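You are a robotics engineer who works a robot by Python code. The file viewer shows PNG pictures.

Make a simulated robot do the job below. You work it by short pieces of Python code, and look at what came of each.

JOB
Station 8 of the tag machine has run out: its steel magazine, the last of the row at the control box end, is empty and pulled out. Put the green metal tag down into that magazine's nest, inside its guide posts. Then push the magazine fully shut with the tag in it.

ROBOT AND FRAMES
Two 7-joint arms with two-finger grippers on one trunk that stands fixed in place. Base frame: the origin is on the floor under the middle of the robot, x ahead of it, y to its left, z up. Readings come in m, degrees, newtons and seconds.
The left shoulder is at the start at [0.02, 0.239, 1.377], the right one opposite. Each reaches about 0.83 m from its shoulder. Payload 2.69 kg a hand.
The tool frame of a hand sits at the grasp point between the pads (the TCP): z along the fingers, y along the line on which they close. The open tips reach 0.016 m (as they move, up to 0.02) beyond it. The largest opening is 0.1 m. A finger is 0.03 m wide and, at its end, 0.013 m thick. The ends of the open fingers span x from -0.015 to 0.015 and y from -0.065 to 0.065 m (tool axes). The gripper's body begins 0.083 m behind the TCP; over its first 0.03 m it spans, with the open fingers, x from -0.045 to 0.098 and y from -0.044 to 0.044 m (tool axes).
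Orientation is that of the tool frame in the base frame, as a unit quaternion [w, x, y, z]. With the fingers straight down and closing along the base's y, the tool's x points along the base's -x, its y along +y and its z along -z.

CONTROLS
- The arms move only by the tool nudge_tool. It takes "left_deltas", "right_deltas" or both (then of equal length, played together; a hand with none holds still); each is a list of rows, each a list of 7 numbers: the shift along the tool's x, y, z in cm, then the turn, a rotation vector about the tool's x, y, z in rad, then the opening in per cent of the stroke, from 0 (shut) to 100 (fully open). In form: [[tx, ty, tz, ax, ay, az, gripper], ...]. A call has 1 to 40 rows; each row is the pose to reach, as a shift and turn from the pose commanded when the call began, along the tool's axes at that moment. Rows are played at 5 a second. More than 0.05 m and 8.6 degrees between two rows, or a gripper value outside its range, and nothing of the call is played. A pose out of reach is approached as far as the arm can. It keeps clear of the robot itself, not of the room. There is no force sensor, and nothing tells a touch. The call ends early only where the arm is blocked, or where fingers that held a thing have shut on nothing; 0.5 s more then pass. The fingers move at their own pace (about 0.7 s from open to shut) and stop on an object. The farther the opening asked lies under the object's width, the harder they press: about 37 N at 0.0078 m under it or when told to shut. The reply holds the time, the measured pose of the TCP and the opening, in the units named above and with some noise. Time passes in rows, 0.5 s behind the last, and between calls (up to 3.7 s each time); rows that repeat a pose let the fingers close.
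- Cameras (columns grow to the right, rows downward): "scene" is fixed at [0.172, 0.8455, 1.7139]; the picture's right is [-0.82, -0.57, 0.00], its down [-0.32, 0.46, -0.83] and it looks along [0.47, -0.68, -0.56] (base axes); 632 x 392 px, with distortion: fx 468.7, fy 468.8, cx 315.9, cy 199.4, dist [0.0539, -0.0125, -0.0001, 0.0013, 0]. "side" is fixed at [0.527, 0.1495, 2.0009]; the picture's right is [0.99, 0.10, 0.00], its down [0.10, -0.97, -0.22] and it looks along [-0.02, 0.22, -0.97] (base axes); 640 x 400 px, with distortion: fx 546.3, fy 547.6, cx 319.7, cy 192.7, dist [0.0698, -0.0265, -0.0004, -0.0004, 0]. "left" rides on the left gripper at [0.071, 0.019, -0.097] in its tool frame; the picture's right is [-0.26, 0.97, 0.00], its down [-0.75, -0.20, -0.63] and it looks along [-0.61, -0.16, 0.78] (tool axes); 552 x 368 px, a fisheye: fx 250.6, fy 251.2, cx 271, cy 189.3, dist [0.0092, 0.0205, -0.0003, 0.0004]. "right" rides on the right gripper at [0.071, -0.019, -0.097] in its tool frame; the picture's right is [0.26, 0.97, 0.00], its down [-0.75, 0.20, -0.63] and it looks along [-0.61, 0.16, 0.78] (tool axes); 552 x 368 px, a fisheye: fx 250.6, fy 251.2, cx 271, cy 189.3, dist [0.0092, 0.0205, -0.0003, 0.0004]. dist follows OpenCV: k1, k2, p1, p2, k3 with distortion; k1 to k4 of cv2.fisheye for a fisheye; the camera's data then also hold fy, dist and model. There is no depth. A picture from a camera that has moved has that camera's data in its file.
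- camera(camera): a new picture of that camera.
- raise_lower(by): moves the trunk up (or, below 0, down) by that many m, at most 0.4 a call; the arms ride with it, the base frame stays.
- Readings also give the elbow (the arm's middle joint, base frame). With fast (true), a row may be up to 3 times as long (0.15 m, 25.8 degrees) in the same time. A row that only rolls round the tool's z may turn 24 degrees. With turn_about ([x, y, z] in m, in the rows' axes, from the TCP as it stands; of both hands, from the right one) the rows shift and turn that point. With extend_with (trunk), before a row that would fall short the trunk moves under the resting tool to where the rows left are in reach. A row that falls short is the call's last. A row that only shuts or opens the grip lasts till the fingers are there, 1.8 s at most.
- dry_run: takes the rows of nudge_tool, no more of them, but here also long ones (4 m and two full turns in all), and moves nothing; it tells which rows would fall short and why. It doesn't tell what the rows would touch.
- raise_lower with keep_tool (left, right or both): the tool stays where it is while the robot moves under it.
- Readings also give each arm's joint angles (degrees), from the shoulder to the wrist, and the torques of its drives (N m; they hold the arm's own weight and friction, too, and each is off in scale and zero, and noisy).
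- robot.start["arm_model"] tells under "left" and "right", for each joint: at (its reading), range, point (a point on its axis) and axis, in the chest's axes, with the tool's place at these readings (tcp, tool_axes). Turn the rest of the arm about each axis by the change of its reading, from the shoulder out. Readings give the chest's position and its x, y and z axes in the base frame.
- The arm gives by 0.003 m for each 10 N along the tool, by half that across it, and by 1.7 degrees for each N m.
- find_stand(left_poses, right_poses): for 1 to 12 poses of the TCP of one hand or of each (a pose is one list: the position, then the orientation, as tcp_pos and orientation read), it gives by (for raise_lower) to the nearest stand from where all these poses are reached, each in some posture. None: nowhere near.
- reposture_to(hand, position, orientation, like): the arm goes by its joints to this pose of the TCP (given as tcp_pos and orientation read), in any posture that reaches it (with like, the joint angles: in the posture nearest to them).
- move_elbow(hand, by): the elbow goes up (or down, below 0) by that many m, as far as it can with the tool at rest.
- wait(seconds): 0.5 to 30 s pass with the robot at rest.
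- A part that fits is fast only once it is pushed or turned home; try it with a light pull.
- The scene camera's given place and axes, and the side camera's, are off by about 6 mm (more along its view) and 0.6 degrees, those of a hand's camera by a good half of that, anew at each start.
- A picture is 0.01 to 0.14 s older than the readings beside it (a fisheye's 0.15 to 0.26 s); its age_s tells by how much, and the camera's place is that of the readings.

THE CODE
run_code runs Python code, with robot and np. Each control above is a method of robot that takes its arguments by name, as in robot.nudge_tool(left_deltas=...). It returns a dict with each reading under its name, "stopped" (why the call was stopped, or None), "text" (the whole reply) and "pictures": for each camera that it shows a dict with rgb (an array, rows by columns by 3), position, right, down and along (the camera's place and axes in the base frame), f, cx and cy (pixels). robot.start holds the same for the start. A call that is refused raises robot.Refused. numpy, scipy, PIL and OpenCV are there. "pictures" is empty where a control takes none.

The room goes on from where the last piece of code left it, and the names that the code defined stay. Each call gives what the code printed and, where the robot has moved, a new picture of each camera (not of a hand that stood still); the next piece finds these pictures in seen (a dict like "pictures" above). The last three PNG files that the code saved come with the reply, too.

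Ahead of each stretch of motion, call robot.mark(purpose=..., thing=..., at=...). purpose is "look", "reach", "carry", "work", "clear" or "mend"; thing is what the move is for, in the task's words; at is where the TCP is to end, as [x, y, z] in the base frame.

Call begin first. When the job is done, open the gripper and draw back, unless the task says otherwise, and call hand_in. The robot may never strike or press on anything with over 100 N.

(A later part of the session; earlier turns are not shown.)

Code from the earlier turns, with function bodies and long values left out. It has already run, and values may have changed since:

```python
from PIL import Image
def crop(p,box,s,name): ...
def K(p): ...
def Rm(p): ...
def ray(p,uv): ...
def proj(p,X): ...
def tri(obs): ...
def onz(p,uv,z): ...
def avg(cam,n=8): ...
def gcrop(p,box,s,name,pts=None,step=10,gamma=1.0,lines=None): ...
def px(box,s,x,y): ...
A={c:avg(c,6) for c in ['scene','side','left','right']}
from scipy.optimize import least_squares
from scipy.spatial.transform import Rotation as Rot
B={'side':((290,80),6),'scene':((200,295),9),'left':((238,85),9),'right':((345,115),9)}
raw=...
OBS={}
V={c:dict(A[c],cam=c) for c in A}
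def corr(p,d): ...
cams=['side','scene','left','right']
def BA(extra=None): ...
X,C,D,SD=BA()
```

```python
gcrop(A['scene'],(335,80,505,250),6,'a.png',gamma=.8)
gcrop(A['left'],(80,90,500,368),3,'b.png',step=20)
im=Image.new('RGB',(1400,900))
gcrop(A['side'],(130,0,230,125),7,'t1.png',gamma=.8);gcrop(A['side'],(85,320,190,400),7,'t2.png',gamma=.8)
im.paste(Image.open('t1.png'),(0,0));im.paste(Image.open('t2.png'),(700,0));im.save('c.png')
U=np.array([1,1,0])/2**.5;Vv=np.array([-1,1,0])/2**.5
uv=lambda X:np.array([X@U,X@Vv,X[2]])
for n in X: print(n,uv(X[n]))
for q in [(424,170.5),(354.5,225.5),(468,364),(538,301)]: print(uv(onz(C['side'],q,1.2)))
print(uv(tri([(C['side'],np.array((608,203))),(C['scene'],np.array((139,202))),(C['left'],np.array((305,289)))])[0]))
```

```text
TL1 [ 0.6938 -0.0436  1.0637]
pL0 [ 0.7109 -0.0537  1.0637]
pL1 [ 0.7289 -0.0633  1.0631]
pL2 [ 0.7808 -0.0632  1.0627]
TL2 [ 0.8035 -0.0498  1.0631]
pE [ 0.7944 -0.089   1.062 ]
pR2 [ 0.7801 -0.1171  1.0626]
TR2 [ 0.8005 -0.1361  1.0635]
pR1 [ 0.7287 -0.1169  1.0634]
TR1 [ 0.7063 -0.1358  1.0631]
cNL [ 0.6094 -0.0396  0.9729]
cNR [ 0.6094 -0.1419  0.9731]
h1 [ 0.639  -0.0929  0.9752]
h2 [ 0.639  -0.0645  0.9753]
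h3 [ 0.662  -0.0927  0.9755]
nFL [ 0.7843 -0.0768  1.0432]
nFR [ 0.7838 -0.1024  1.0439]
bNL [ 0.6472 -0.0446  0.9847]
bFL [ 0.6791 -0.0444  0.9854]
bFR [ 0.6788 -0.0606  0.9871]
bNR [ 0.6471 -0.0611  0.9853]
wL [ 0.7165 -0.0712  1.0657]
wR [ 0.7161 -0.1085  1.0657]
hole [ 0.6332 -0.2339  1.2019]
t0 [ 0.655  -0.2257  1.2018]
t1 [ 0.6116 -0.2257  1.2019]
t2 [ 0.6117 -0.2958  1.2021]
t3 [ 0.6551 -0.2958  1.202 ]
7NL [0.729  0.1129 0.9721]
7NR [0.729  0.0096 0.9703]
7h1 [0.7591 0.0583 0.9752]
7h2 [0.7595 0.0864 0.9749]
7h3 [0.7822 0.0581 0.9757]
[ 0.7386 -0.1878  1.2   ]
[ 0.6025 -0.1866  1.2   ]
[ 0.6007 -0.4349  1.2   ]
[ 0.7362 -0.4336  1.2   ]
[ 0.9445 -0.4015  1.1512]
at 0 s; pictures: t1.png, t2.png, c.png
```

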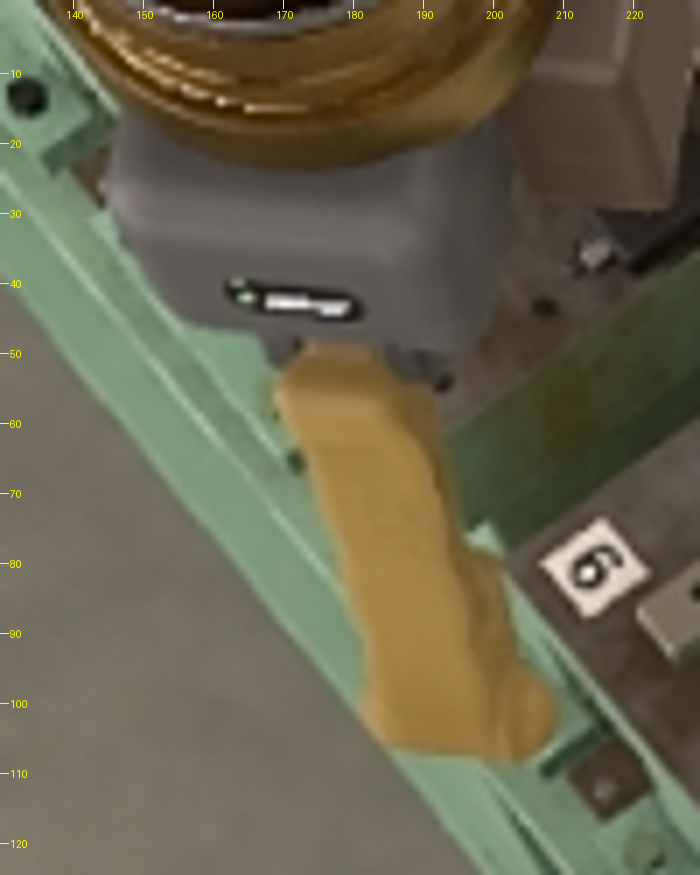

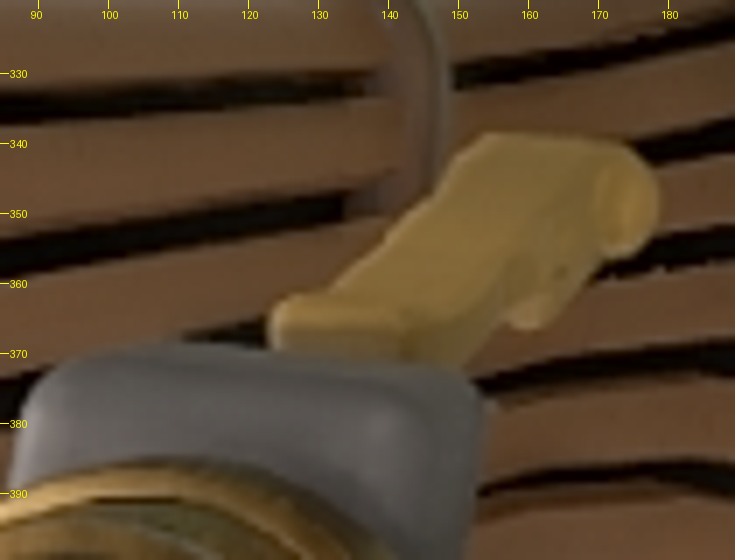

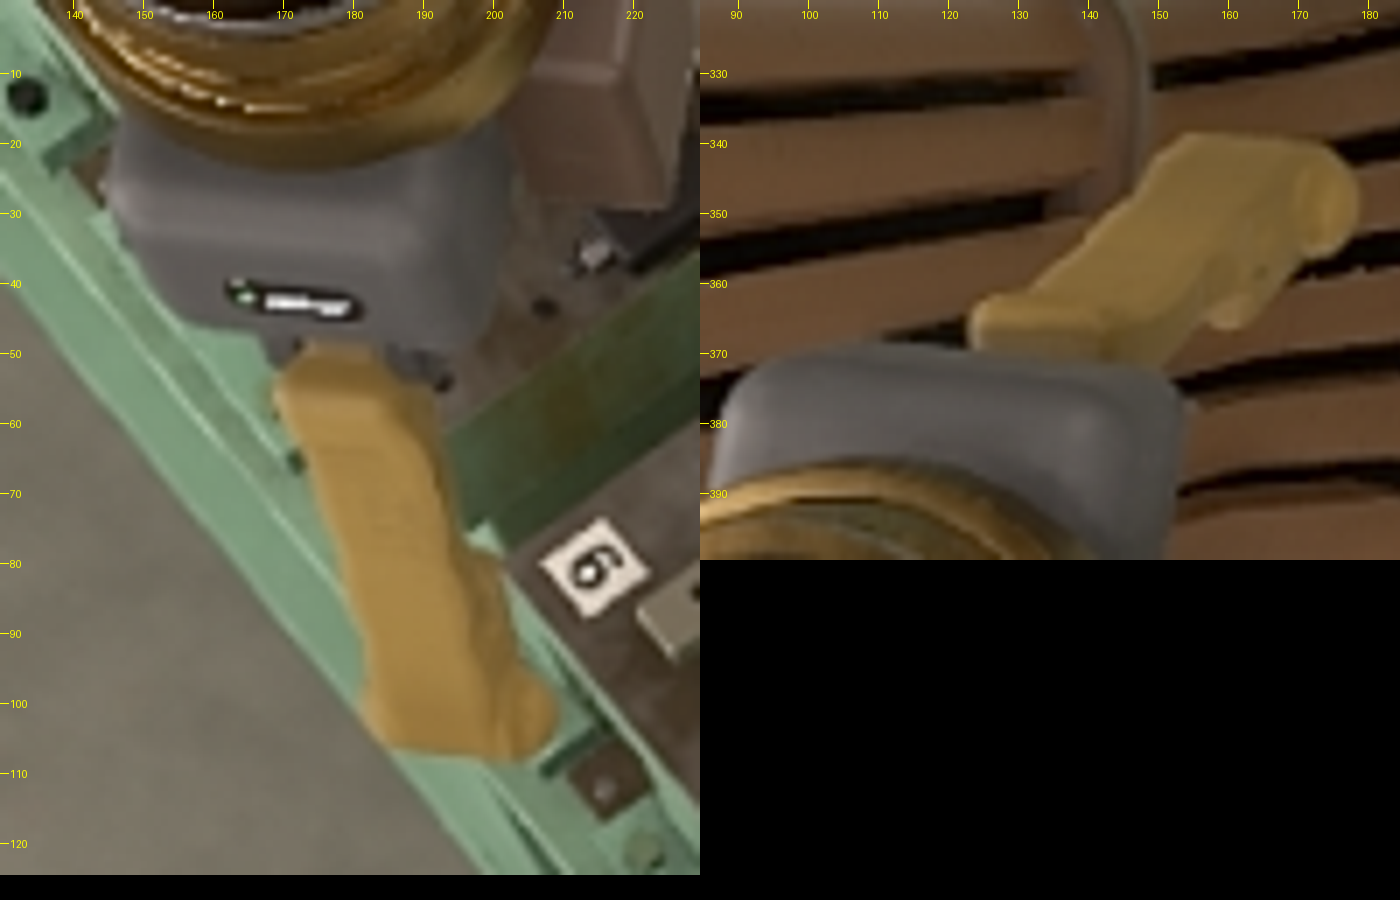

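View /workdir/runs/start0/a.png

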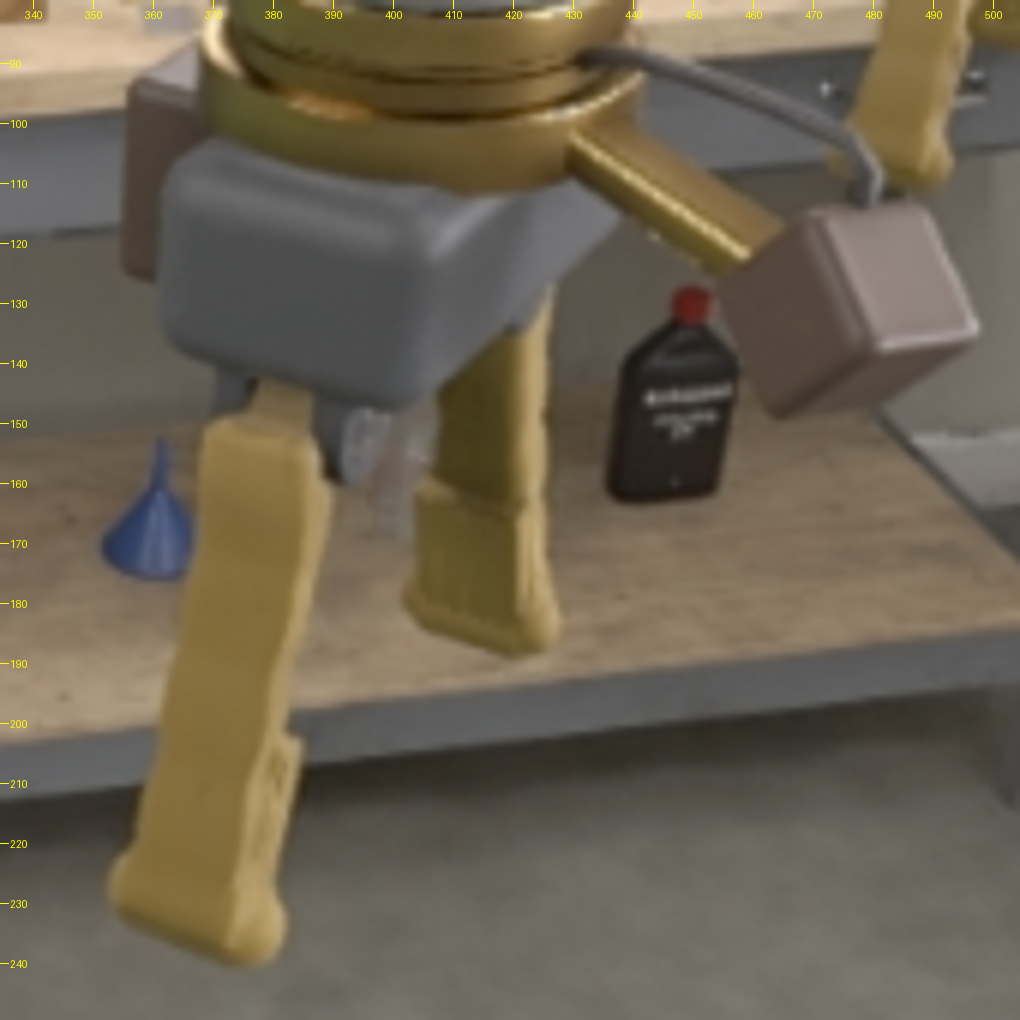

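View /workdir/runs/start0/b.png

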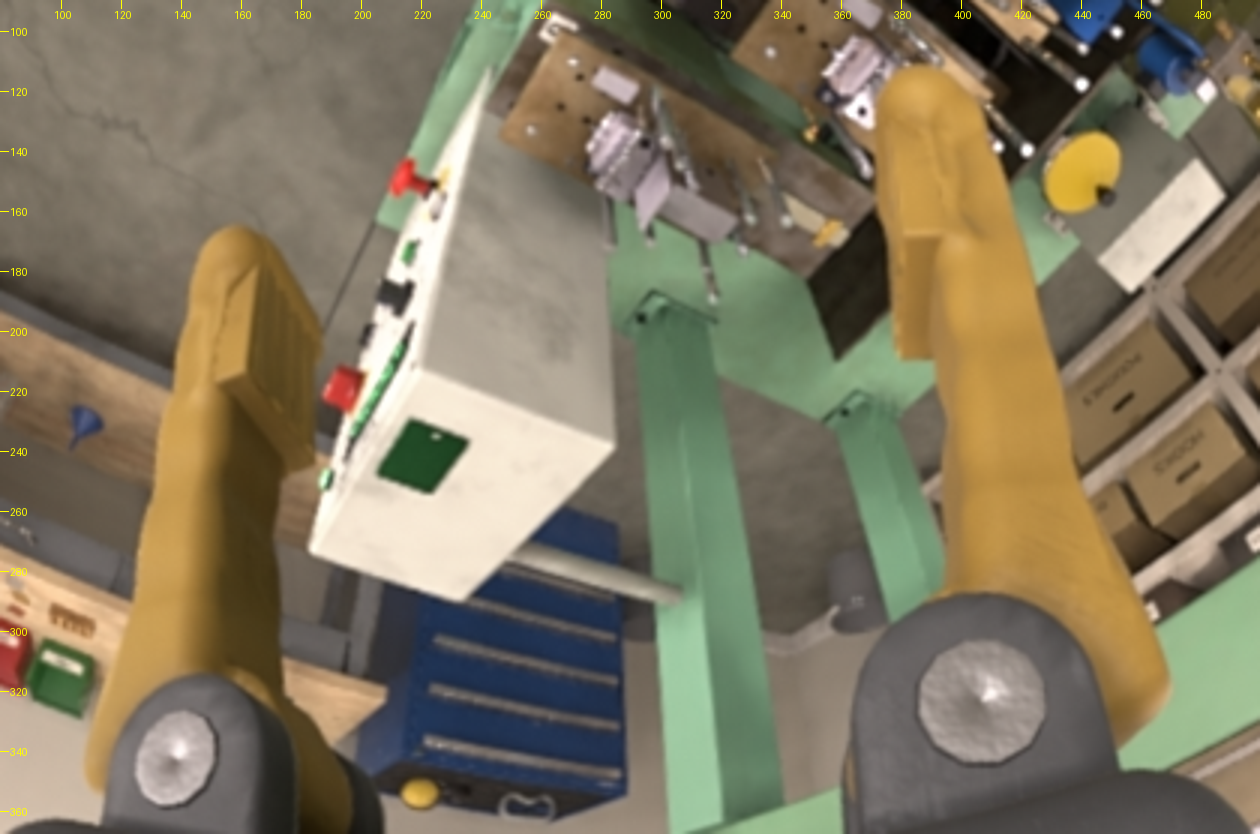

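```python
def quatR(q): return Rot.from_quat([q[1],q[2],q[3],q[0]]).as_matrix()
def toolcam(p,pos,q):
    R=quatR(q);o=dict(p);o['position']=R.T@(p['position']-np.array(pos))
    for k in['right','down','along']:o[k]=R.T@p[k]
    return o
S=robot.start
TL=toolcam(A['left'],S['left_tcp_pos'],S['left_orientation']);TR=toolcam(A['right'],S['right_tcp_pos'],S['right_orientation'])
print(TL['position'],Rm(TL),TR['position'],Rm(TR), S['left_orientation'])
def mir(p):
    o=dict(p)
    for k in['position','right','down','along']:o[k]=p[k]*np.array([1,-1,1])
    return o
f=lambda x,y:np.array(px((80,90),3,x,y))
for a,b in [((903,235),(245,375)),((900,360),(315,462)),((981,702),(176,758))]:
    print(tri([(TL,f(*a)),(mir(TL),f(*b))]))
im=Image.new('RGB',(1500,1000))
gcrop(A['left'],(130,155,200,255),10,'a.png');gcrop(A['right'],(120,120,200,220),10,'b.png',gamma=.7)
im.paste(Image.open('a.png'),(0,0));im.paste(Image.open('b.png'),(700,0));im.save('c.png')
gcrop(A['left'],(355,105,425,215),10,'a.png');gcrop(A['right'],(330,160,400,260),10,'b.png',gamma=.7)
R0=np.diag([-1.,1,-1])
def Ryaw(d): return Rot.from_euler('z',d,degrees=True).as_matrix()@R0
def Rq(R):
    q=Rot.from_matrix(R).as_quat();return [q[3],q[0],q[1],q[2]]
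W=lambda u,v,z:U*u+Vv*v+np.array([0,0,z])
print(robot.find_stand(left_poses=[list(W(.633,-.261,1.22))+Rq(Ryaw(135)),list(W(.633,-.261,1.28))+Rq(Ryaw(135)),list(W(.755,-.09,1.06))+Rq(Ryaw(45)),list(W(.755,-.09,1.26))+Rq(Ryaw(45)),list(W(.72,-.09,.985))+Rq(Ryaw(45))]))
print(robot.camera(camera='side').keys())
```

```text
[ 0.0726  0.0209 -0.0981] [[-0.2581  0.9661  0.0015]
 [-0.7501 -0.1995 -0.6306]
 [-0.6088 -0.1638  0.7761]] [ 0.0726 -0.0178 -0.097 ] [[ 0.2584  0.966  -0.0001]
 [-0.7489  0.2003 -0.6316]
 [-0.6102  0.1634  0.7753]] [0.001, 0.0, 1.0, -0.001]
(array([ 0.01  ,  0.0497, -0.0196]), [array([0.2, 0.8]), array([-0.2, -0.7])])
(array([-0.0142,  0.05  , -0.0185]), [array([-0.1, -0.6]), array([0.1, 0.5])])
(array([ 0.0111,  0.0377, -0.0805]), [array([-0. , -0.1]), array([-0. ,  0.1])])
{'stopped': None, 'text': 'by: None', 'by': None, 'pictures': {}}
dict_keys(['stopped', 'text', 'taken', 'pictures'])
at 0 s; pictures: scene, side, c.png, a.png, b.png
```

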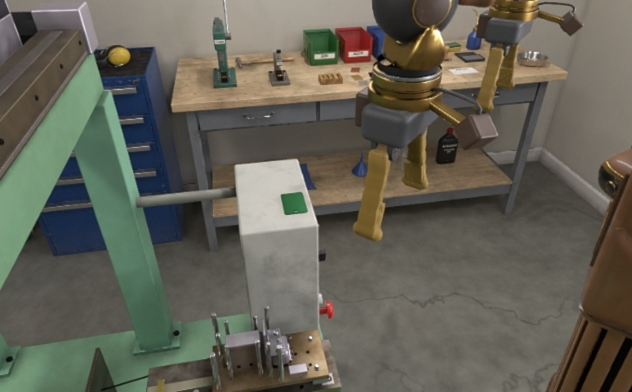

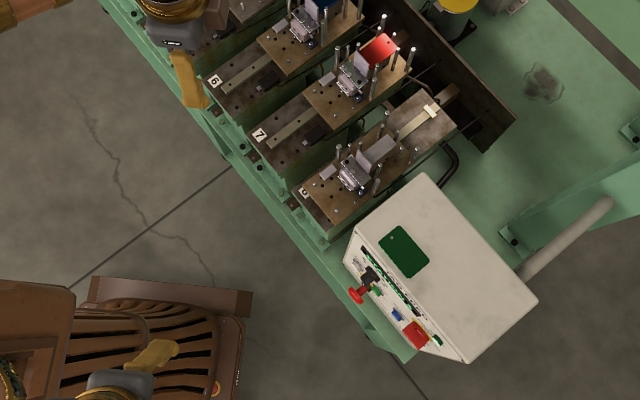

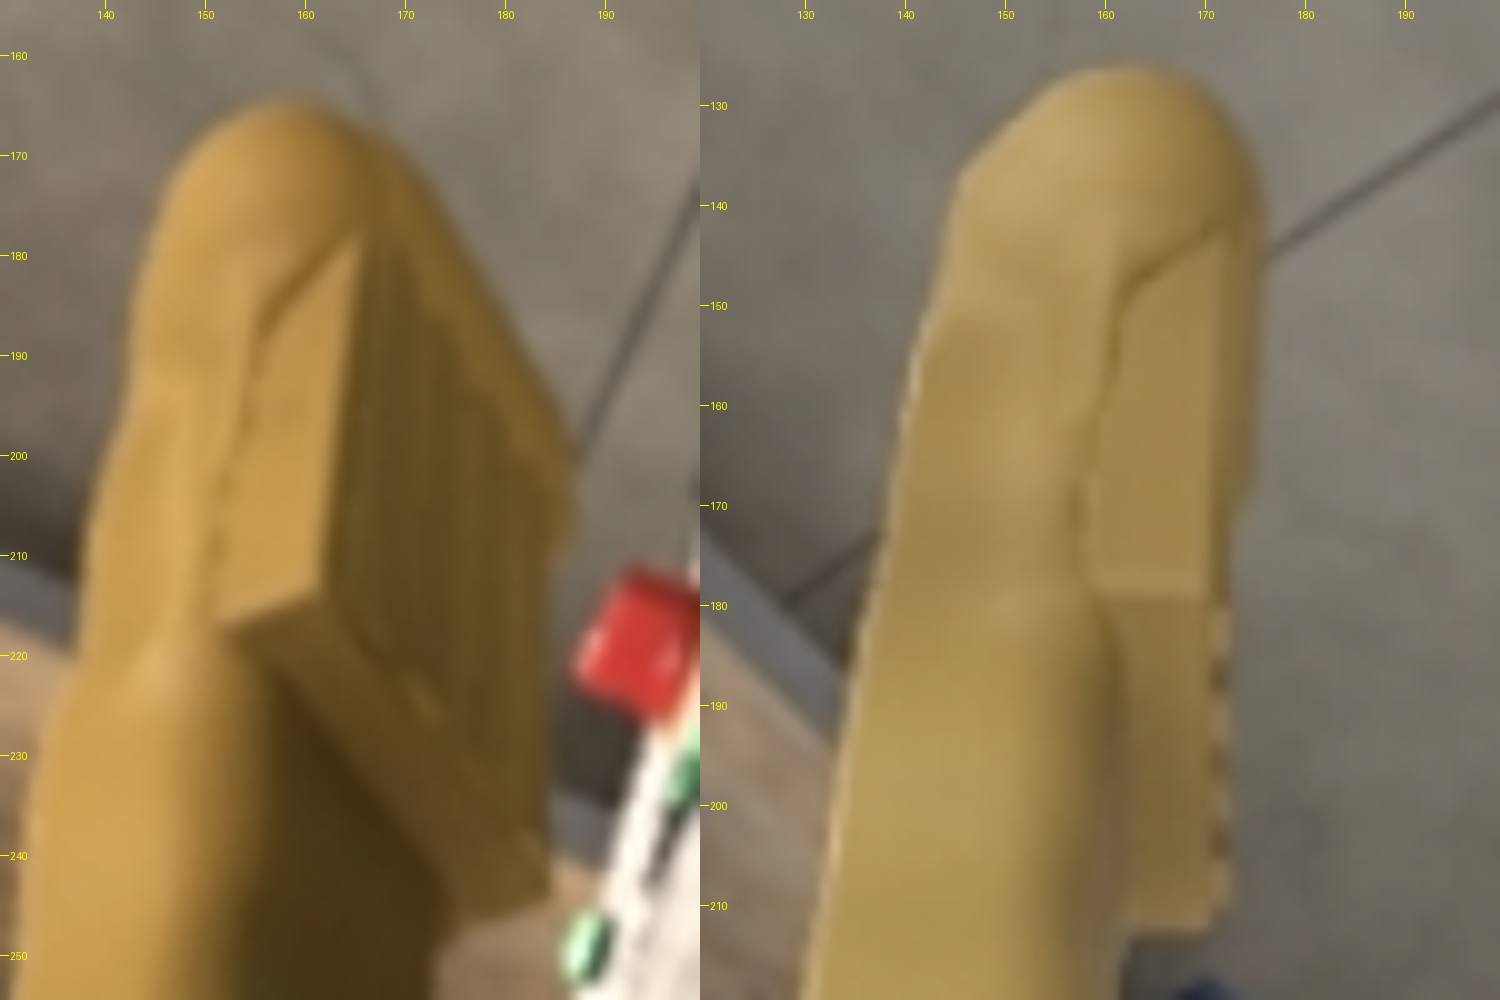

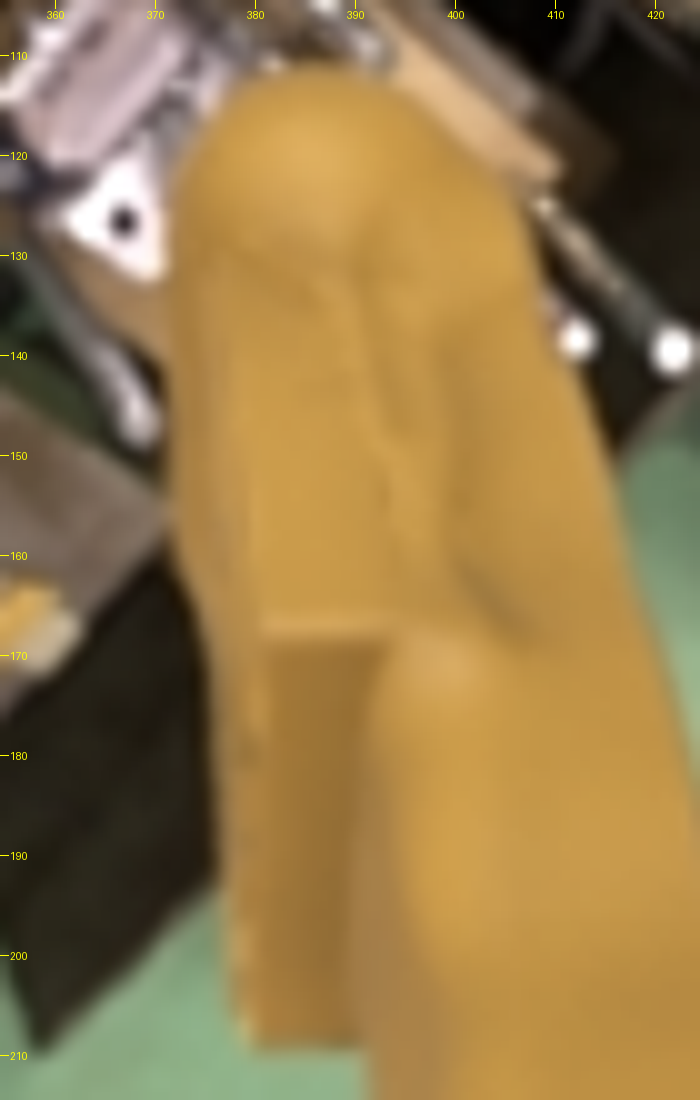

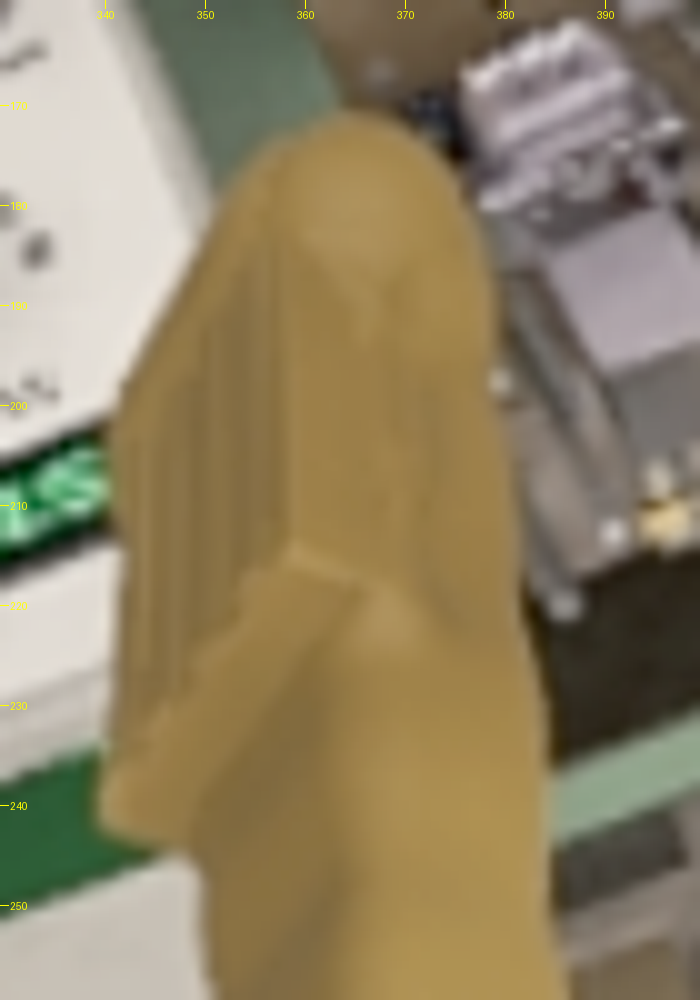

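```python
def Rt(yaw,lean=0):  # lean: fingers tilt away from camera side (toward -tool x)
    return Ryaw(yaw)@Rot.from_euler('y',-lean,degrees=True).as_matrix()
print(Rt(45,30)[:,2])
ps={'tag':(W(.633,-.261,1.22),Rt(135)),'tagup':(W(.633,-.261,1.28),Rt(135)),'nest':(W(.755,-.09,1.06),Rt(45)),'nestup':(W(.755,-.09,1.12),Rt(45)),'nesthi':(W(.755,-.09,1.26),Rt(45)),
'p0':(W(.59,-.09,.985),Rt(45)),'p1':(W(.72,-.09,.985),Rt(45)),'p0l':(W(.59,-.09,.985),Rt(45,40)),'p1l':(W(.72,-.09,.985),Rt(45,40))}
for n,(p,R) in ps.items(): print(n,robot.find_stand(left_poses=[list(p)+Rq(R)])['by'])
for g in [['tag','tagup','nest','nestup'],['tag','nest'],['tag','tagup','nest','nestup','p0l','p1l']]:
    print(g,robot.find_stand(left_poses=[list(ps[n][0])+Rq(ps[n][1]) for n in g])['by'])
cmdp=np.array(S['left_tcp_pos']);cmdR=quatR(S['left_orientation'])
def row(p,R,g): return list(100*cmdR.T@(p-cmdp))+list(Rot.from_matrix(cmdR.T@R).as_rotvec())+[g]
print(robot.dry_run(left_deltas=[row(*ps[n],60) for n in ['tagup','tag','tagup','nesthi','nestup','nest']])['text'])
```

```text
[ 0.3536  0.3536 -0.866 ]
tag None
tagup None
nest None
nestup None
nesthi None
p0 -0.1
p1 -0.2
p0l 0.0
p1l -0.1
['tag', 'tagup', 'nest', 'nestup'] None
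['tag', 'nest'] None
['tag', 'tagup', 'nest', 'nestup', 'p0l', 'p1l'] None
left hand would fall short: row 4, 6 (row 4: the arm is stretched; short by 0.005 m and 2.0 degrees; the last pose is in reach with the trunk moved by -0.05 m; with extend_with the robot looks for a place from which the rows are in reach)
at 0 s; pictures: scene, side
```

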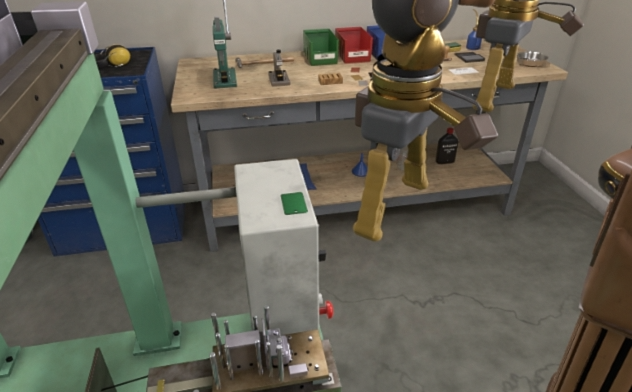

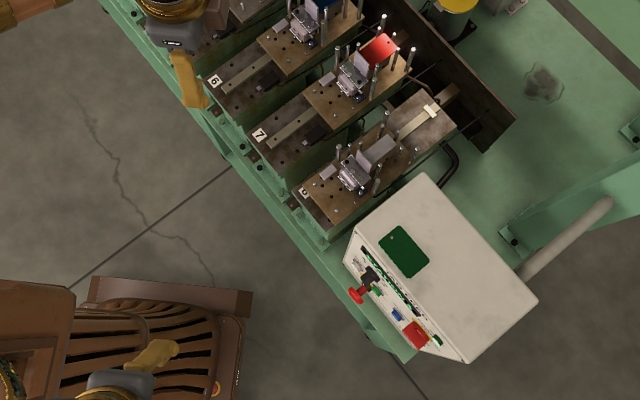

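```python
def dr(L,g=60):
    r=robot.dry_run(left_deltas=[row(p,R,g) for p,R in L]);return r['text']
for dx in [0,.005,.01,.02,.03,.04]:
    print('tag',dx,dr([(W(.633,-.261,1.28),Rt(135)),(W(.633,-.261,1.22)+[dx,0,0],Rt(135))])[:150])
for dx in [0,.005,.01,.02,.03]:
    print('nest',dx,dr([(W(.755,-.09,1.17)+np.array([.93,.37,0])*dx,Rt(45))])[:150])
for z in [1.24,1.22,1.2,1.14,1.12,1.1,1.08,1.06]:
    print('nest',z,dr([(W(.755,-.09,z),Rt(45))])[:150])
for z in [1.30,1.32,1.34]:
    print('tag',z,dr([(W(.633,-.261,z),Rt(135))])[:150])
print(robot.dry_run(left_deltas=[row(*ps['tag'],60)]))
```

```text
tag 0 every row is in reach
tag 0.005 every row is in reach
tag 0.01 every row is in reach
tag 0.02 left hand would fall short: row 2 (row 2: the arm is stretched; short by 0.041 m and 0.0 degrees; no clear posture reaches the last pose from here; it
tag 0.03 left hand would fall short: row 2 (row 2: the arm is stretched; short by 0.054 m and 0.0 degrees; no clear posture reaches the last pose from here; it
tag 0.04 left hand would fall short: row 2 (row 2: the arm is stretched; short by 0.066 m and 0.0 degrees; no clear posture reaches the last pose from here; it
nest 0 every row is in reach
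nest 0.005 every row is in reach
nest 0.01 left hand would fall short: row 1 (row 1: the arm is stretched; short by 0.008 m and 1.0 degrees; no clear posture reaches the last pose from here; it
nest 0.02 left hand would fall short: row 1 (row 1: the arm is stretched; short by 0.022 m and 3.0 degrees; no clear posture reaches the last pose from here; it
nest 0.03 left hand would fall short: row 1 (row 1: the arm is stretched; short by 0.036 m and 4.0 degrees; no clear posture reaches the last pose from here; it
nest 1.24 every row is in reach
nest 1.22 every row is in reach
nest 1.2 every row is in reach
nest 1.14 every row is in reach
nest 1.12 every row is in reach
nest 1.1 every row is in reach
nest 1.08 left hand would fall short: row 1 (row 1: the arm is stretched; short by 0.004 m and 0.0 degrees; the last pose is in reach with the trunk moved by -0
nest 1.06 left hand would fall short: row 1 (row 1: the arm is stretched; short by 0.009 m and 1.0 degrees; the last pose is in reach with the trunk moved by -0
tag 1.3 every row is in reach
tag 1.32 left hand would fall short: row 1 (row 1: the arm is stretched; short by 0.007 m and 2.0 degrees; the last pose is in reach with the trunk moved by 0.
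tag 1.34 left hand would fall short: row 1 (row 1: the arm is stretched; short by 0.014 m and 5.0 degrees; the last pose is in reach with the trunk moved by 0.
{'stopped': None, 'text': 'every row is in reach', 'every row is in reach': '', 'pictures': {}}
at 0 s; pictures: scene, side
```

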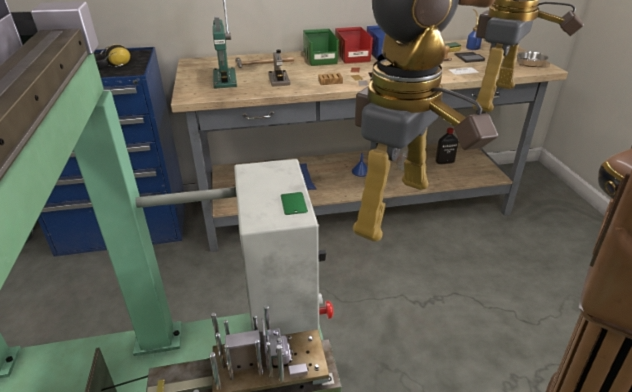

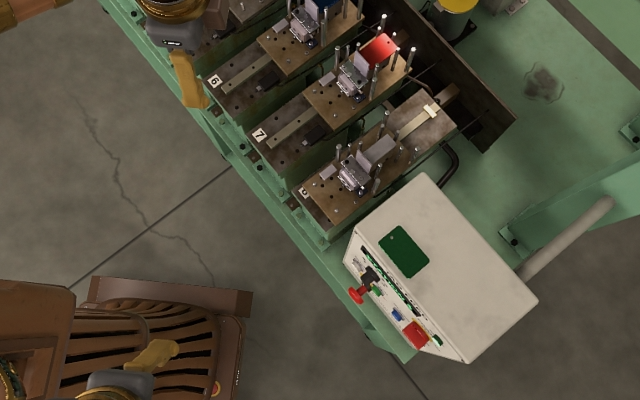

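```python
cmdp=np.array(S['left_tcp_pos']);cmdR=R0.copy();cmdg=100
LOG=[]
def show(r):
    p=np.array(r['left_tcp_pos']);R=quatR(r['left_orientation'])
    LOG.append((cmdp.copy(),cmdR.copy(),r))
    print('t',r['time_s'],'stop',r['stopped'],'uvz',uv(p),'err mm',np.round(1000*uv(p-cmdp),1),'rot err(uvz) deg',np.round(np.degrees(uv(Rot.from_matrix(R@cmdR.T).as_rotvec())),2),'w',r['left_width'])
    print('  q',r['left_joint angles'],'tau',r['left_joint torques'],'chest',r['chest position'],r['chest axes'][2])
def play(L,**k):
    global cmdp,cmdR,cmdg
    r=robot.nudge_tool(left_deltas=[row(*x) for x in L],**k)
    cmdp,cmdR,cmdg=L[-1][0].copy(),L[-1][1].copy(),L[-1][2]
    show(r);return r
def ease(t): return .35*t+.65*(3*t*t-2*t**3)
def seg(p,R,g,n,ctrl=None,start=None):
    p0,Ra,g0=start or (cmdp,cmdR,cmdg)
    rv=Rot.from_matrix(Ra.T@R).as_rotvec();L=[]
    for i in range(1,n+1):
        s=ease(i/n);pts=[p0]+list(ctrl or [])+[p]
        while len(pts)>1: pts=[a+(b-a)*s for a,b in zip(pts,pts[1:])]
        L.append((pts[0],Ra@Rot.from_rotvec(rv*s).as_matrix(),float(g0+(g-g0)*s)))
    return L
tgt=W(.633,-.261,1.262)
L=seg(tgt,Rt(135),60,22,ctrl=[W(.61,-.2,1.33)])
t=robot.dry_run(left_deltas=[row(*x) for x in L])['text'];print(t)
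if 'every row' in t:
    robot.mark(purpose='reach',thing='green metal tag',at=list(W(.633,-.261,1.219)))
    r=play(L);print(r['text'])
```

```text
every row is in reach
t 5.6 stop None uvz [ 0.6318 -0.2603  1.263 ] err mm [-1.2  0.7  1. ] rot err(uvz) deg [ 0.19  0.45 -0.18] w 0.06
  q [114.2, -14.1, -47.9, 45.1, 48.8, -83.8, 114.9] tau [15.62, 0.12, -4.58, -2.01, 0.08, 0.11, -0.05] chest [0.0236, 0.0001, 1.3763] [0.0173, 0.0, 0.9999]
time_s: 5.6
left_tcp_pos: [0.6308, 0.2627, 1.263]
left_orientation: [0.003, 0.923, -0.384, -0.003]
left_width: 0.06
left_joint angles: [114.2, -14.1, -47.9, 45.1, 48.8, -83.8, 114.9]
left_joint torques: [15.62, 0.12, -4.58, -2.01, 0.08, 0.11, -0.05]
left_elbow: [0.3173, 0.1838, 1.4859]
right_tcp_pos: [0.3612, 0.0511, 1.4123]
right_orientation: [-0.001, 0.0, 1.0, -0.003]
right_width: 0.1
right_joint angles: [158.1, -5.5, 52.3, 86.1, -15.4, -76.0, 54.9]
right_joint torques: [10.49, 6.77, 2.88, -5.61, 0.18, -0.07, -0.02]
right_elbow: [0.1535, -0.1835, 1.6628]
left joints allow a turn about the tool's z of: [300.0, -50.0]
trunk travel left (down, up): [-0.603, 0.087]
chest position: [0.0236, 0.0001, 1.3763]
chest axes: [[0.9999, 0.0002, -0.0173], [-0.0002, 1.0, 0.0], [0.0173, 0.0, 0.9999]]
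at 6 s; pictures: scene, left, side
```

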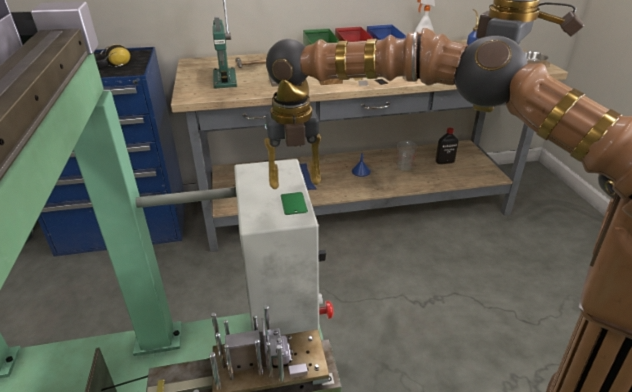

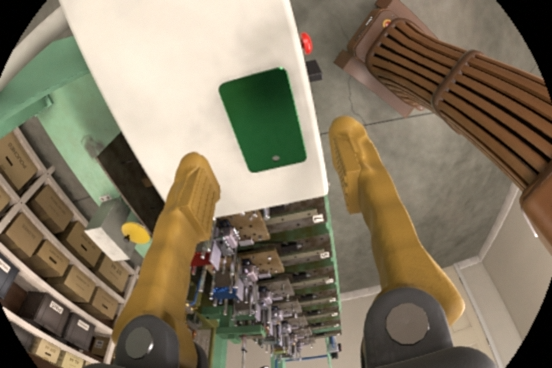

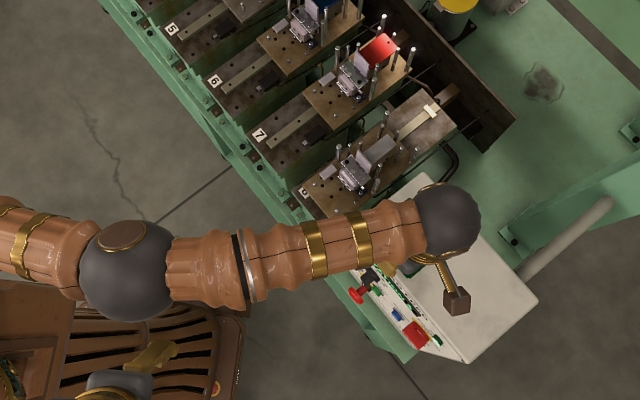

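```python
r1=r
L1=avg('left',8);S1=avg('scene',8)
print(L1['position'],Rm(L1),seen['left']['position'])
c1=corr(L1,D['left'])
pts=proj(c1,[X[n] for n in ['hole','t0','t1','t2','t3']]);print(pts)
gcrop(L1,(205,55,325,185),8,'a.png',pts=pts)
gcrop(S1,(250,105,340,225),9,'b.png',gamma=.8)
gcrop(L1,(190,190,345,310),8,'c.png',pts=proj(c1,[X[n] for n in X if n[0]=='7']),gamma=.8)
```

```text
[0.6673 0.1998 1.3615] [[-0.8673 -0.4977  0.008 ]
 [-0.3821  0.6762  0.6299]
 [-0.319   0.5432 -0.7767]] [0.6673 0.1998 1.3615]
[[277.4327 155.8131]
 [251.8923 171.4069]
 [308.8519 158.7242]
 [286.6805  64.0812]
 [218.6031  83.0297]]
at 6 s; pictures: a.png, b.png, c.png
```

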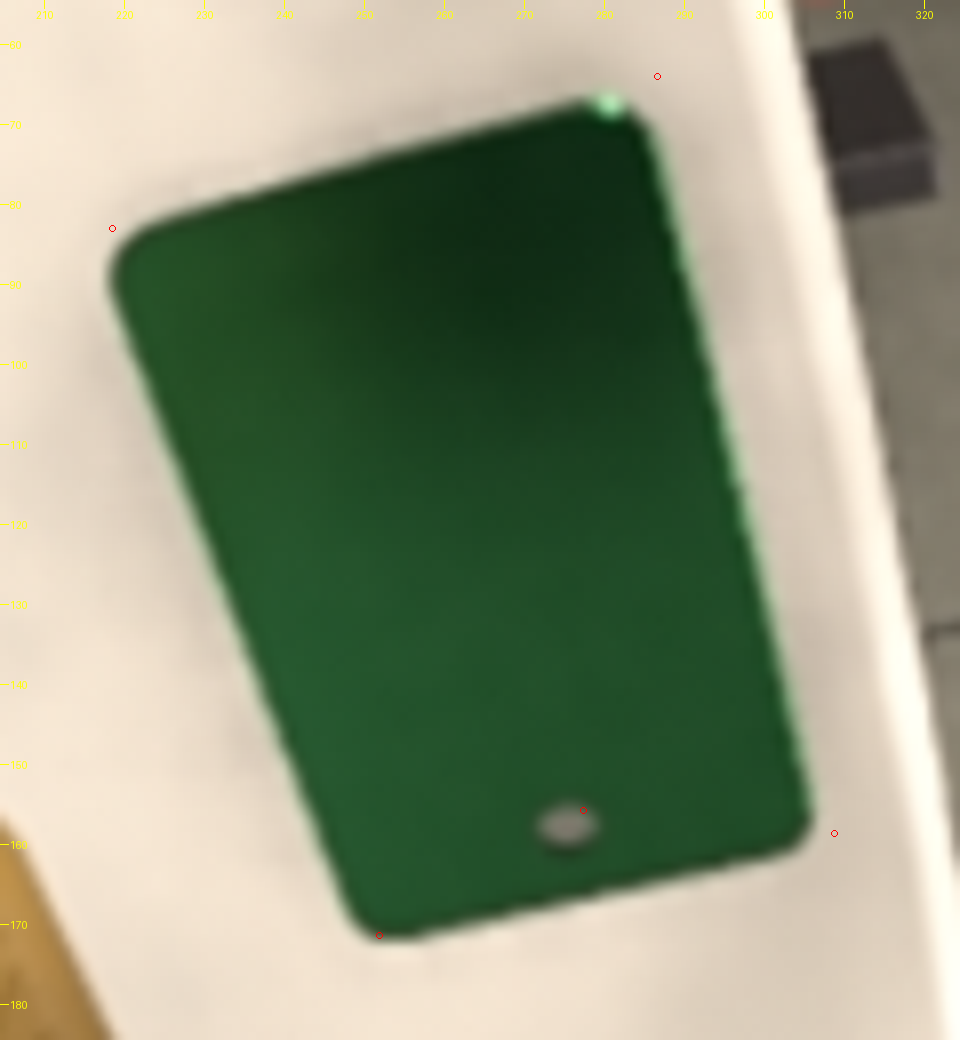

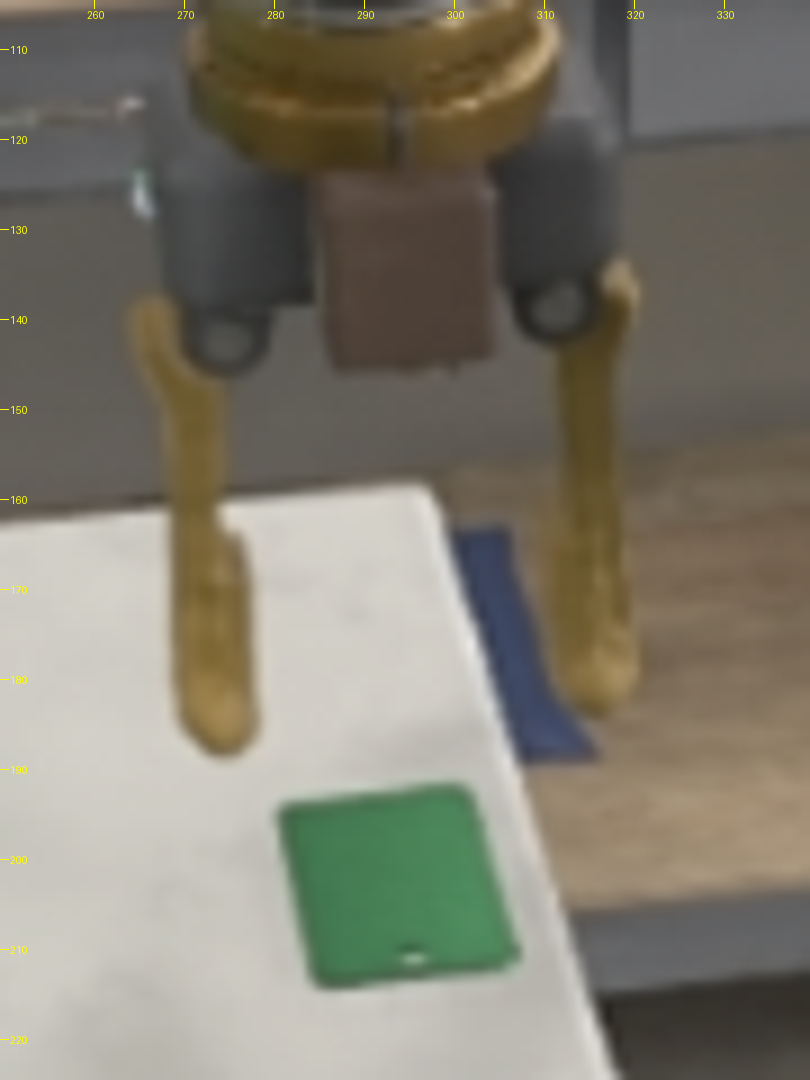

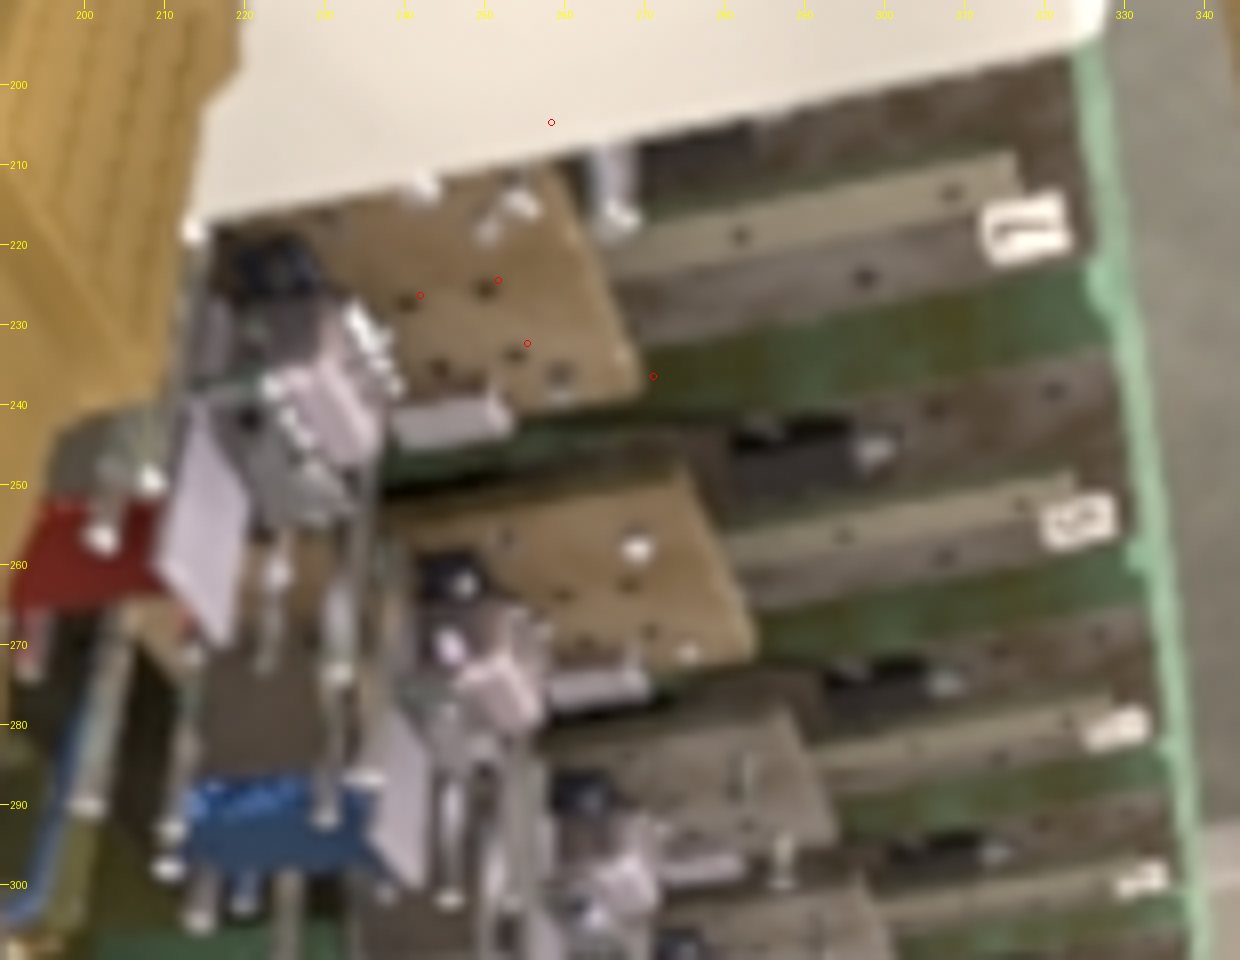

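```python
from scipy.ndimage import map_coordinates
T1=toolcam(L1,r1['left_tcp_pos'],r1['left_orientation']);print(T1['position'],Rm(T1))
def edgepts(p,a,b,w=3,t0=.15,t1=.85,n=15,ch=0):
    a=np.array(a,float);b=np.array(b,float);d=(b-a)/np.linalg.norm(b-a);nr=np.array([-d[1],d[0]])
    I=p['rgb'][:,:,ch].astype(float);out=[]
    for t in np.linspace(t0,t1,n):
        s=np.linspace(-w,w,61);q=a+(b-a)*t+s[:,None]*nr
        v=map_coordinates(I,[q[:,1],q[:,0]],order=3);m=(v[:5].mean()+v[-5:].mean())/2
        i=np.argmin(abs(v-m));out.append(q[i])
    return np.array(out)
def quad(p,cs,w=3):
    N=[]
    for i in range(4):
        e=edgepts(p,cs[i],cs[(i+1)%4],w);Rr=np.array([ray(p,q) for q in e]);N.append(np.linalg.svd(Rr)[2][2])
    out=[]
    for i in range(4):
        d=np.cross(N[i-1],N[i]);d*=np.sign(d@p['along']);out.append(proj(p,p['position']+d)[0])
    return np.array(out)
V['L1']=dict(L1,cam='left')
tn=['t0','t1','t2','t3']
for n,q in zip(tn,quad(L1,[(250,173),(307,160),(284.5,65),(216.5,84.5)],4)): OBS[n]['L1']=tuple(q)
for v in ['side','scene','left']:
    qq=quad(V[v],[OBS[n][v] for n in tn]);print(v,qq-np.array([OBS[n][v] for n in tn]))
    for n,q in zip(tn,qq): OBS[n][v]=tuple(q)
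OBS['hole']['L1']=px((205,55),8,568,829)
for n,q in {'7h1':(486,290),'7h2':(516,355),'7h3':(408,303),'7NL':(645,394),'TL1':(617,218),'pL0':(520,204),'pL1':(420,187)}.items(): OBS[n]['L1']=px((190,190),8,*q)
OBS['r7a']={'L1':px((190,190),8,741,236),'left':px((230,30),5,473,229),'right':px((345,115),9,767,236),'side':px((290,80),6,54,247)}
OBS['r7b']={'L1':px((190,190),8,952,193),'left':px((230,30),5,358,156),'right':px((345,115),9,737,79)}
OBS['r7c']={'L1':px((190,190),8,865,277),'left':px((230,30),5,461,120),'right':px((345,115),9,835,99)}
X,C,D,SD=BA()
print(D)
for n in X: print(n,uv(X[n]),SD[n],[np.round(proj(C[c],X[n])[0]-q,1).tolist() for c,q in OBS[n].items()])
```

```text
[ 0.07    0.0192 -0.0986] [[-0.2584  0.966   0.0004]
 [-0.751  -0.2007 -0.6291]
 [-0.6076 -0.1627  0.7774]]
side [[ 0.2611  0.2922]
 [ 0.0108  0.3027]
 [ 0.0138  0.147 ]
 [ 0.2306 -0.3816]]
scene [[-0.0064  0.5603]
 [-0.1944  0.8129]
 [ 0.0798  0.0718]
 [ 0.0885  0.1492]]
left [[ 0.2913 -0.1866]
 [ 0.4202  0.4047]
 [-0.1804 -0.3775]
 [-0.0876 -0.347 ]]
{'side': array([-0.0042, -0.0026,  0.0008,  0.0058, -0.0016,  0.0006]), 'scene': array([-0.002 ,  0.0007,  0.0046,  0.0009, -0.0038,  0.0081]), 'left': array([ 0.0001,  0.0001,  0.0087,  0.0004,  0.003 , -0.0019]), 'right': array([ 0.0003,  0.0004, -0.0068, -0.0004,  0.0057,  0.0063])}
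TL1 [ 0.695  -0.043   1.0648] [0.0008 0.0008 0.0027] [[-0.1, 0.2], [0.1, 0.1], [0.1, 0.3], [-0.2, -0.7], [-0.3, 0.4]]
pL0 [ 0.7121 -0.053   1.0652] [0.0007 0.0009 0.0027] [[0.1, 0.2], [-0.0, 0.3], [-0.4, -0.0], [0.4, 0.2], [-0.0, 0.1]]
pL1 [ 0.7302 -0.0625  1.0647] [0.0007 0.0009 0.0027] [[0.1, -0.0], [-0.1, -0.1], [0.0, -0.2], [0.1, -0.0]]
pL2 [ 0.7819 -0.0624  1.0644] [0.0009 0.001  0.0029] [[0.1, 0.3], [0.1, 0.1], [0.2, 0.0], [0.3, 0.0]]
TL2 [ 0.8045 -0.0491  1.0649] [0.001  0.001  0.0029] [[0.2, 0.0], [-0.0, -0.1], [-0.1, -0.2], [0.3, -0.2]]
pE [ 0.7954 -0.0882  1.0636] [0.001  0.0011 0.0033] [[-0.1, 0.1], [0.3, 0.7], [0.2, 0.6], [-0.1, 1.8]]
pR2 [ 0.7811 -0.1162  1.0642] [0.001  0.0009 0.0029] [[0.1, -0.0], [0.1, 0.1], [0.0, 0.5], [0.1, -0.3]]
TR2 [ 0.8015 -0.1351  1.0652] [0.0014 0.001  0.003 ] [[0.6, -0.0], [0.8, 0.1], [0.1, 0.3], [0.2, -0.2]]
pR1 [ 0.7299 -0.1159  1.065 ] [0.0009 0.0008 0.0029] [[0.0, -0.1], [-0.1, -0.1], [-0.1, -0.1]]
TR1 [ 0.7076 -0.1347  1.0646] [0.001  0.0008 0.0029] [[-0.5, 0.1], [-0.0, 0.1], [0.3, 0.2], [-0.3, 0.3]]
cNL [ 0.6113 -0.0387  0.9749] [0.001  0.0008 0.0031] [[0.4, 0.0], [0.1, -0.2], [0.1, -0.3], [0.1, -0.2]]
cNR [ 0.6112 -0.1405  0.9751] [0.001  0.001  0.0035] [[0.1, 0.4], [0.2, 0.5], [-0.1, 0.1], [0.7, 0.9]]
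h1 [ 0.6407 -0.0917  0.9772] [0.0009 0.0008 0.0032] [[0.1, 0.1], [-0.1, -0.1], [0.0, -0.1], [0.1, -0.2]]
h2 [ 0.6407 -0.0635  0.9773] [0.0009 0.0008 0.0031] [[-0.0, -0.1], [-0.1, -0.0], [-0.2, 0.1], [0.1, -0.2]]
h3 [ 0.6636 -0.0917  0.9775] [0.0009 0.0008 0.0032] [[0.2, 0.0], [0.0, -0.1], [-0.0, -0.0], [0.2, -0.2]]
nFL [ 0.7854 -0.076   1.045 ] [0.0011 0.0011 0.0034] [[0.0, -0.1], [-0.1, -0.0]]
nFR [ 0.7848 -0.1015  1.0457] [0.001 0.001 0.003] [[-0.1, -0.1], [-0.2, 0.0], [-0.3, 0.0]]
bNL [ 0.6488 -0.0437  0.9867] [0.0009 0.0009 0.0032] [[-0.0, -0.1], [-0.2, 0.0], [-0.4, -0.0]]
bFL [ 0.6807 -0.0435  0.9874] [0.001  0.0009 0.0031] [[-0.3, -0.0], [-0.6, -0.1], [-0.0, 0.1], [0.0, -0.8]]
bFR [ 0.6803 -0.0596  0.9891] [0.0009 0.0008 0.0031] [[0.1, -0.0], [-0.2, -0.2], [-0.1, -0.4], [0.0, -0.1]]
bNR [ 0.6488 -0.0601  0.9873] [0.001  0.0008 0.0032] [[0.3, -0.1], [0.1, -0.1], [-0.0, -0.2]]
wL [ 0.7178 -0.0703  1.0674] [0.0012 0.0011 0.0032] [[-0.4, 0.1], [0.5, 0.2], [-0.3, 0.0]]
wR [ 0.7174 -0.1076  1.0673] [0.0009 0.0008 0.0029] [[-0.2, 0.0], [-0.4, -0.1], [-0.1, -1.4], [-0.2, 0.4]]
hole [ 0.6343 -0.2325  1.2026] [0.0007 0.0008 0.0024] [[0.1, 0.0], [0.2, 0.1], [0.3, 0.1], [0.0, -0.0]]
t0 [ 0.6563 -0.2244  1.202 ] [0.0007 0.0008 0.0024] [[-0.2, -0.2], [0.1, -0.2], [0.2, 0.1], [0.0, -0.1]]
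t1 [ 0.6129 -0.2244  1.202 ] [0.0008 0.0008 0.0024] [[-0.3, -0.1], [0.0, -0.2], [-0.3, -0.1], [-0.2, -0.0]]
t2 [ 0.6127 -0.2944  1.2022] [0.0009 0.001  0.0024] [[0.1, -0.2], [0.0, 0.1], [-0.1, -0.0], [-0.2, 0.1], [0.0, 0.0]]
t3 [ 0.6563 -0.2945  1.202 ] [0.0009 0.001  0.0025] [[0.0, 0.0], [-0.0, -0.1], [0.2, -0.1], [-0.3, -0.0], [0.0, 0.1]]
7NL [0.7298 0.1128 0.977 ] [0.0011 0.0016 0.0036] [[-0.2, -0.7], [0.2, -0.0], [-0.3, 0.3], [0.0, -0.5]]
7NR [0.7304 0.0102 0.9727] [0.0012 0.0015 0.0039] [[-0.3, 0.1], [-0.3, 0.3], [0.4, -0.0]]
7h1 [0.7605 0.0587 0.9777] [0.001  0.0014 0.0034] [[0.0, -0.0], [-0.1, 0.1], [0.1, -0.0], [0.1, -0.0]]
7h2 [0.7607 0.0866 0.9779] [0.001  0.0015 0.0034] [[-0.0, -0.1], [-0.0, 0.1], [-0.0, 0.0], [0.1, -0.1]]
7h3 [0.7837 0.0585 0.9778] [0.001  0.0014 0.0034] [[0.1, 0.0], [-0.1, 0.1], [0.0, -0.1], [0.0, 0.1]]
r7a [0.6909 0.073  0.9613] [0.001  0.0012 0.0034] [[0.1, -0.0], [0.0, -0.1], [-0.1, 0.1], [-0.0, -0.1]]
r7b [0.6307 0.0729 0.9612] [0.0012 0.0011 0.0033] [[-0.0, 0.0], [-0.0, 0.0], [-0.0, -0.0]]
r7c [0.6613 0.1105 0.951 ] [0.0012 0.0014 0.0035] [[0.1, -0.1], [0.1, -0.1], [-0.1, 0.2]]
at 6 s; pictures: none, as the robot has not moved
```

```python
Rc=(Rm(T1)+Rm(TL))/2;u_,_,v_=np.linalg.svd(Rc);Rc=u_@v_
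TN=dict(T1);TN['position']=np.array([.071,.019,-.097]);TN['right'],TN['down'],TN['along']=Rc
def tcp_from_cam(p):
    R=Rm(p).T@Rc;return p['position']-R@TN['position'],R
print(uv(tcp_from_cam(A['left'])[0]),uv(np.array(S['left_tcp_pos'])),uv(tcp_from_cam(L1)[0]),uv(cmdp))
im=Image.new('RGB',(1400,1100))
gcrop(L1,(160,140,230,250),10,'a.png');gcrop(L1,(320,108,390,218),10,'b.png')
im.paste(Image.open('a.png'),(0,0));im.paste(Image.open('b.png'),(700,0));im.save('c.png')
```

```text
[0.5624 0.0644 1.4177] [0.5622 0.062  1.4165] [ 0.6315 -0.2594  1.2645] [ 0.633 -0.261  1.262]
at 6 s; pictures: a.png, b.png, c.png
```

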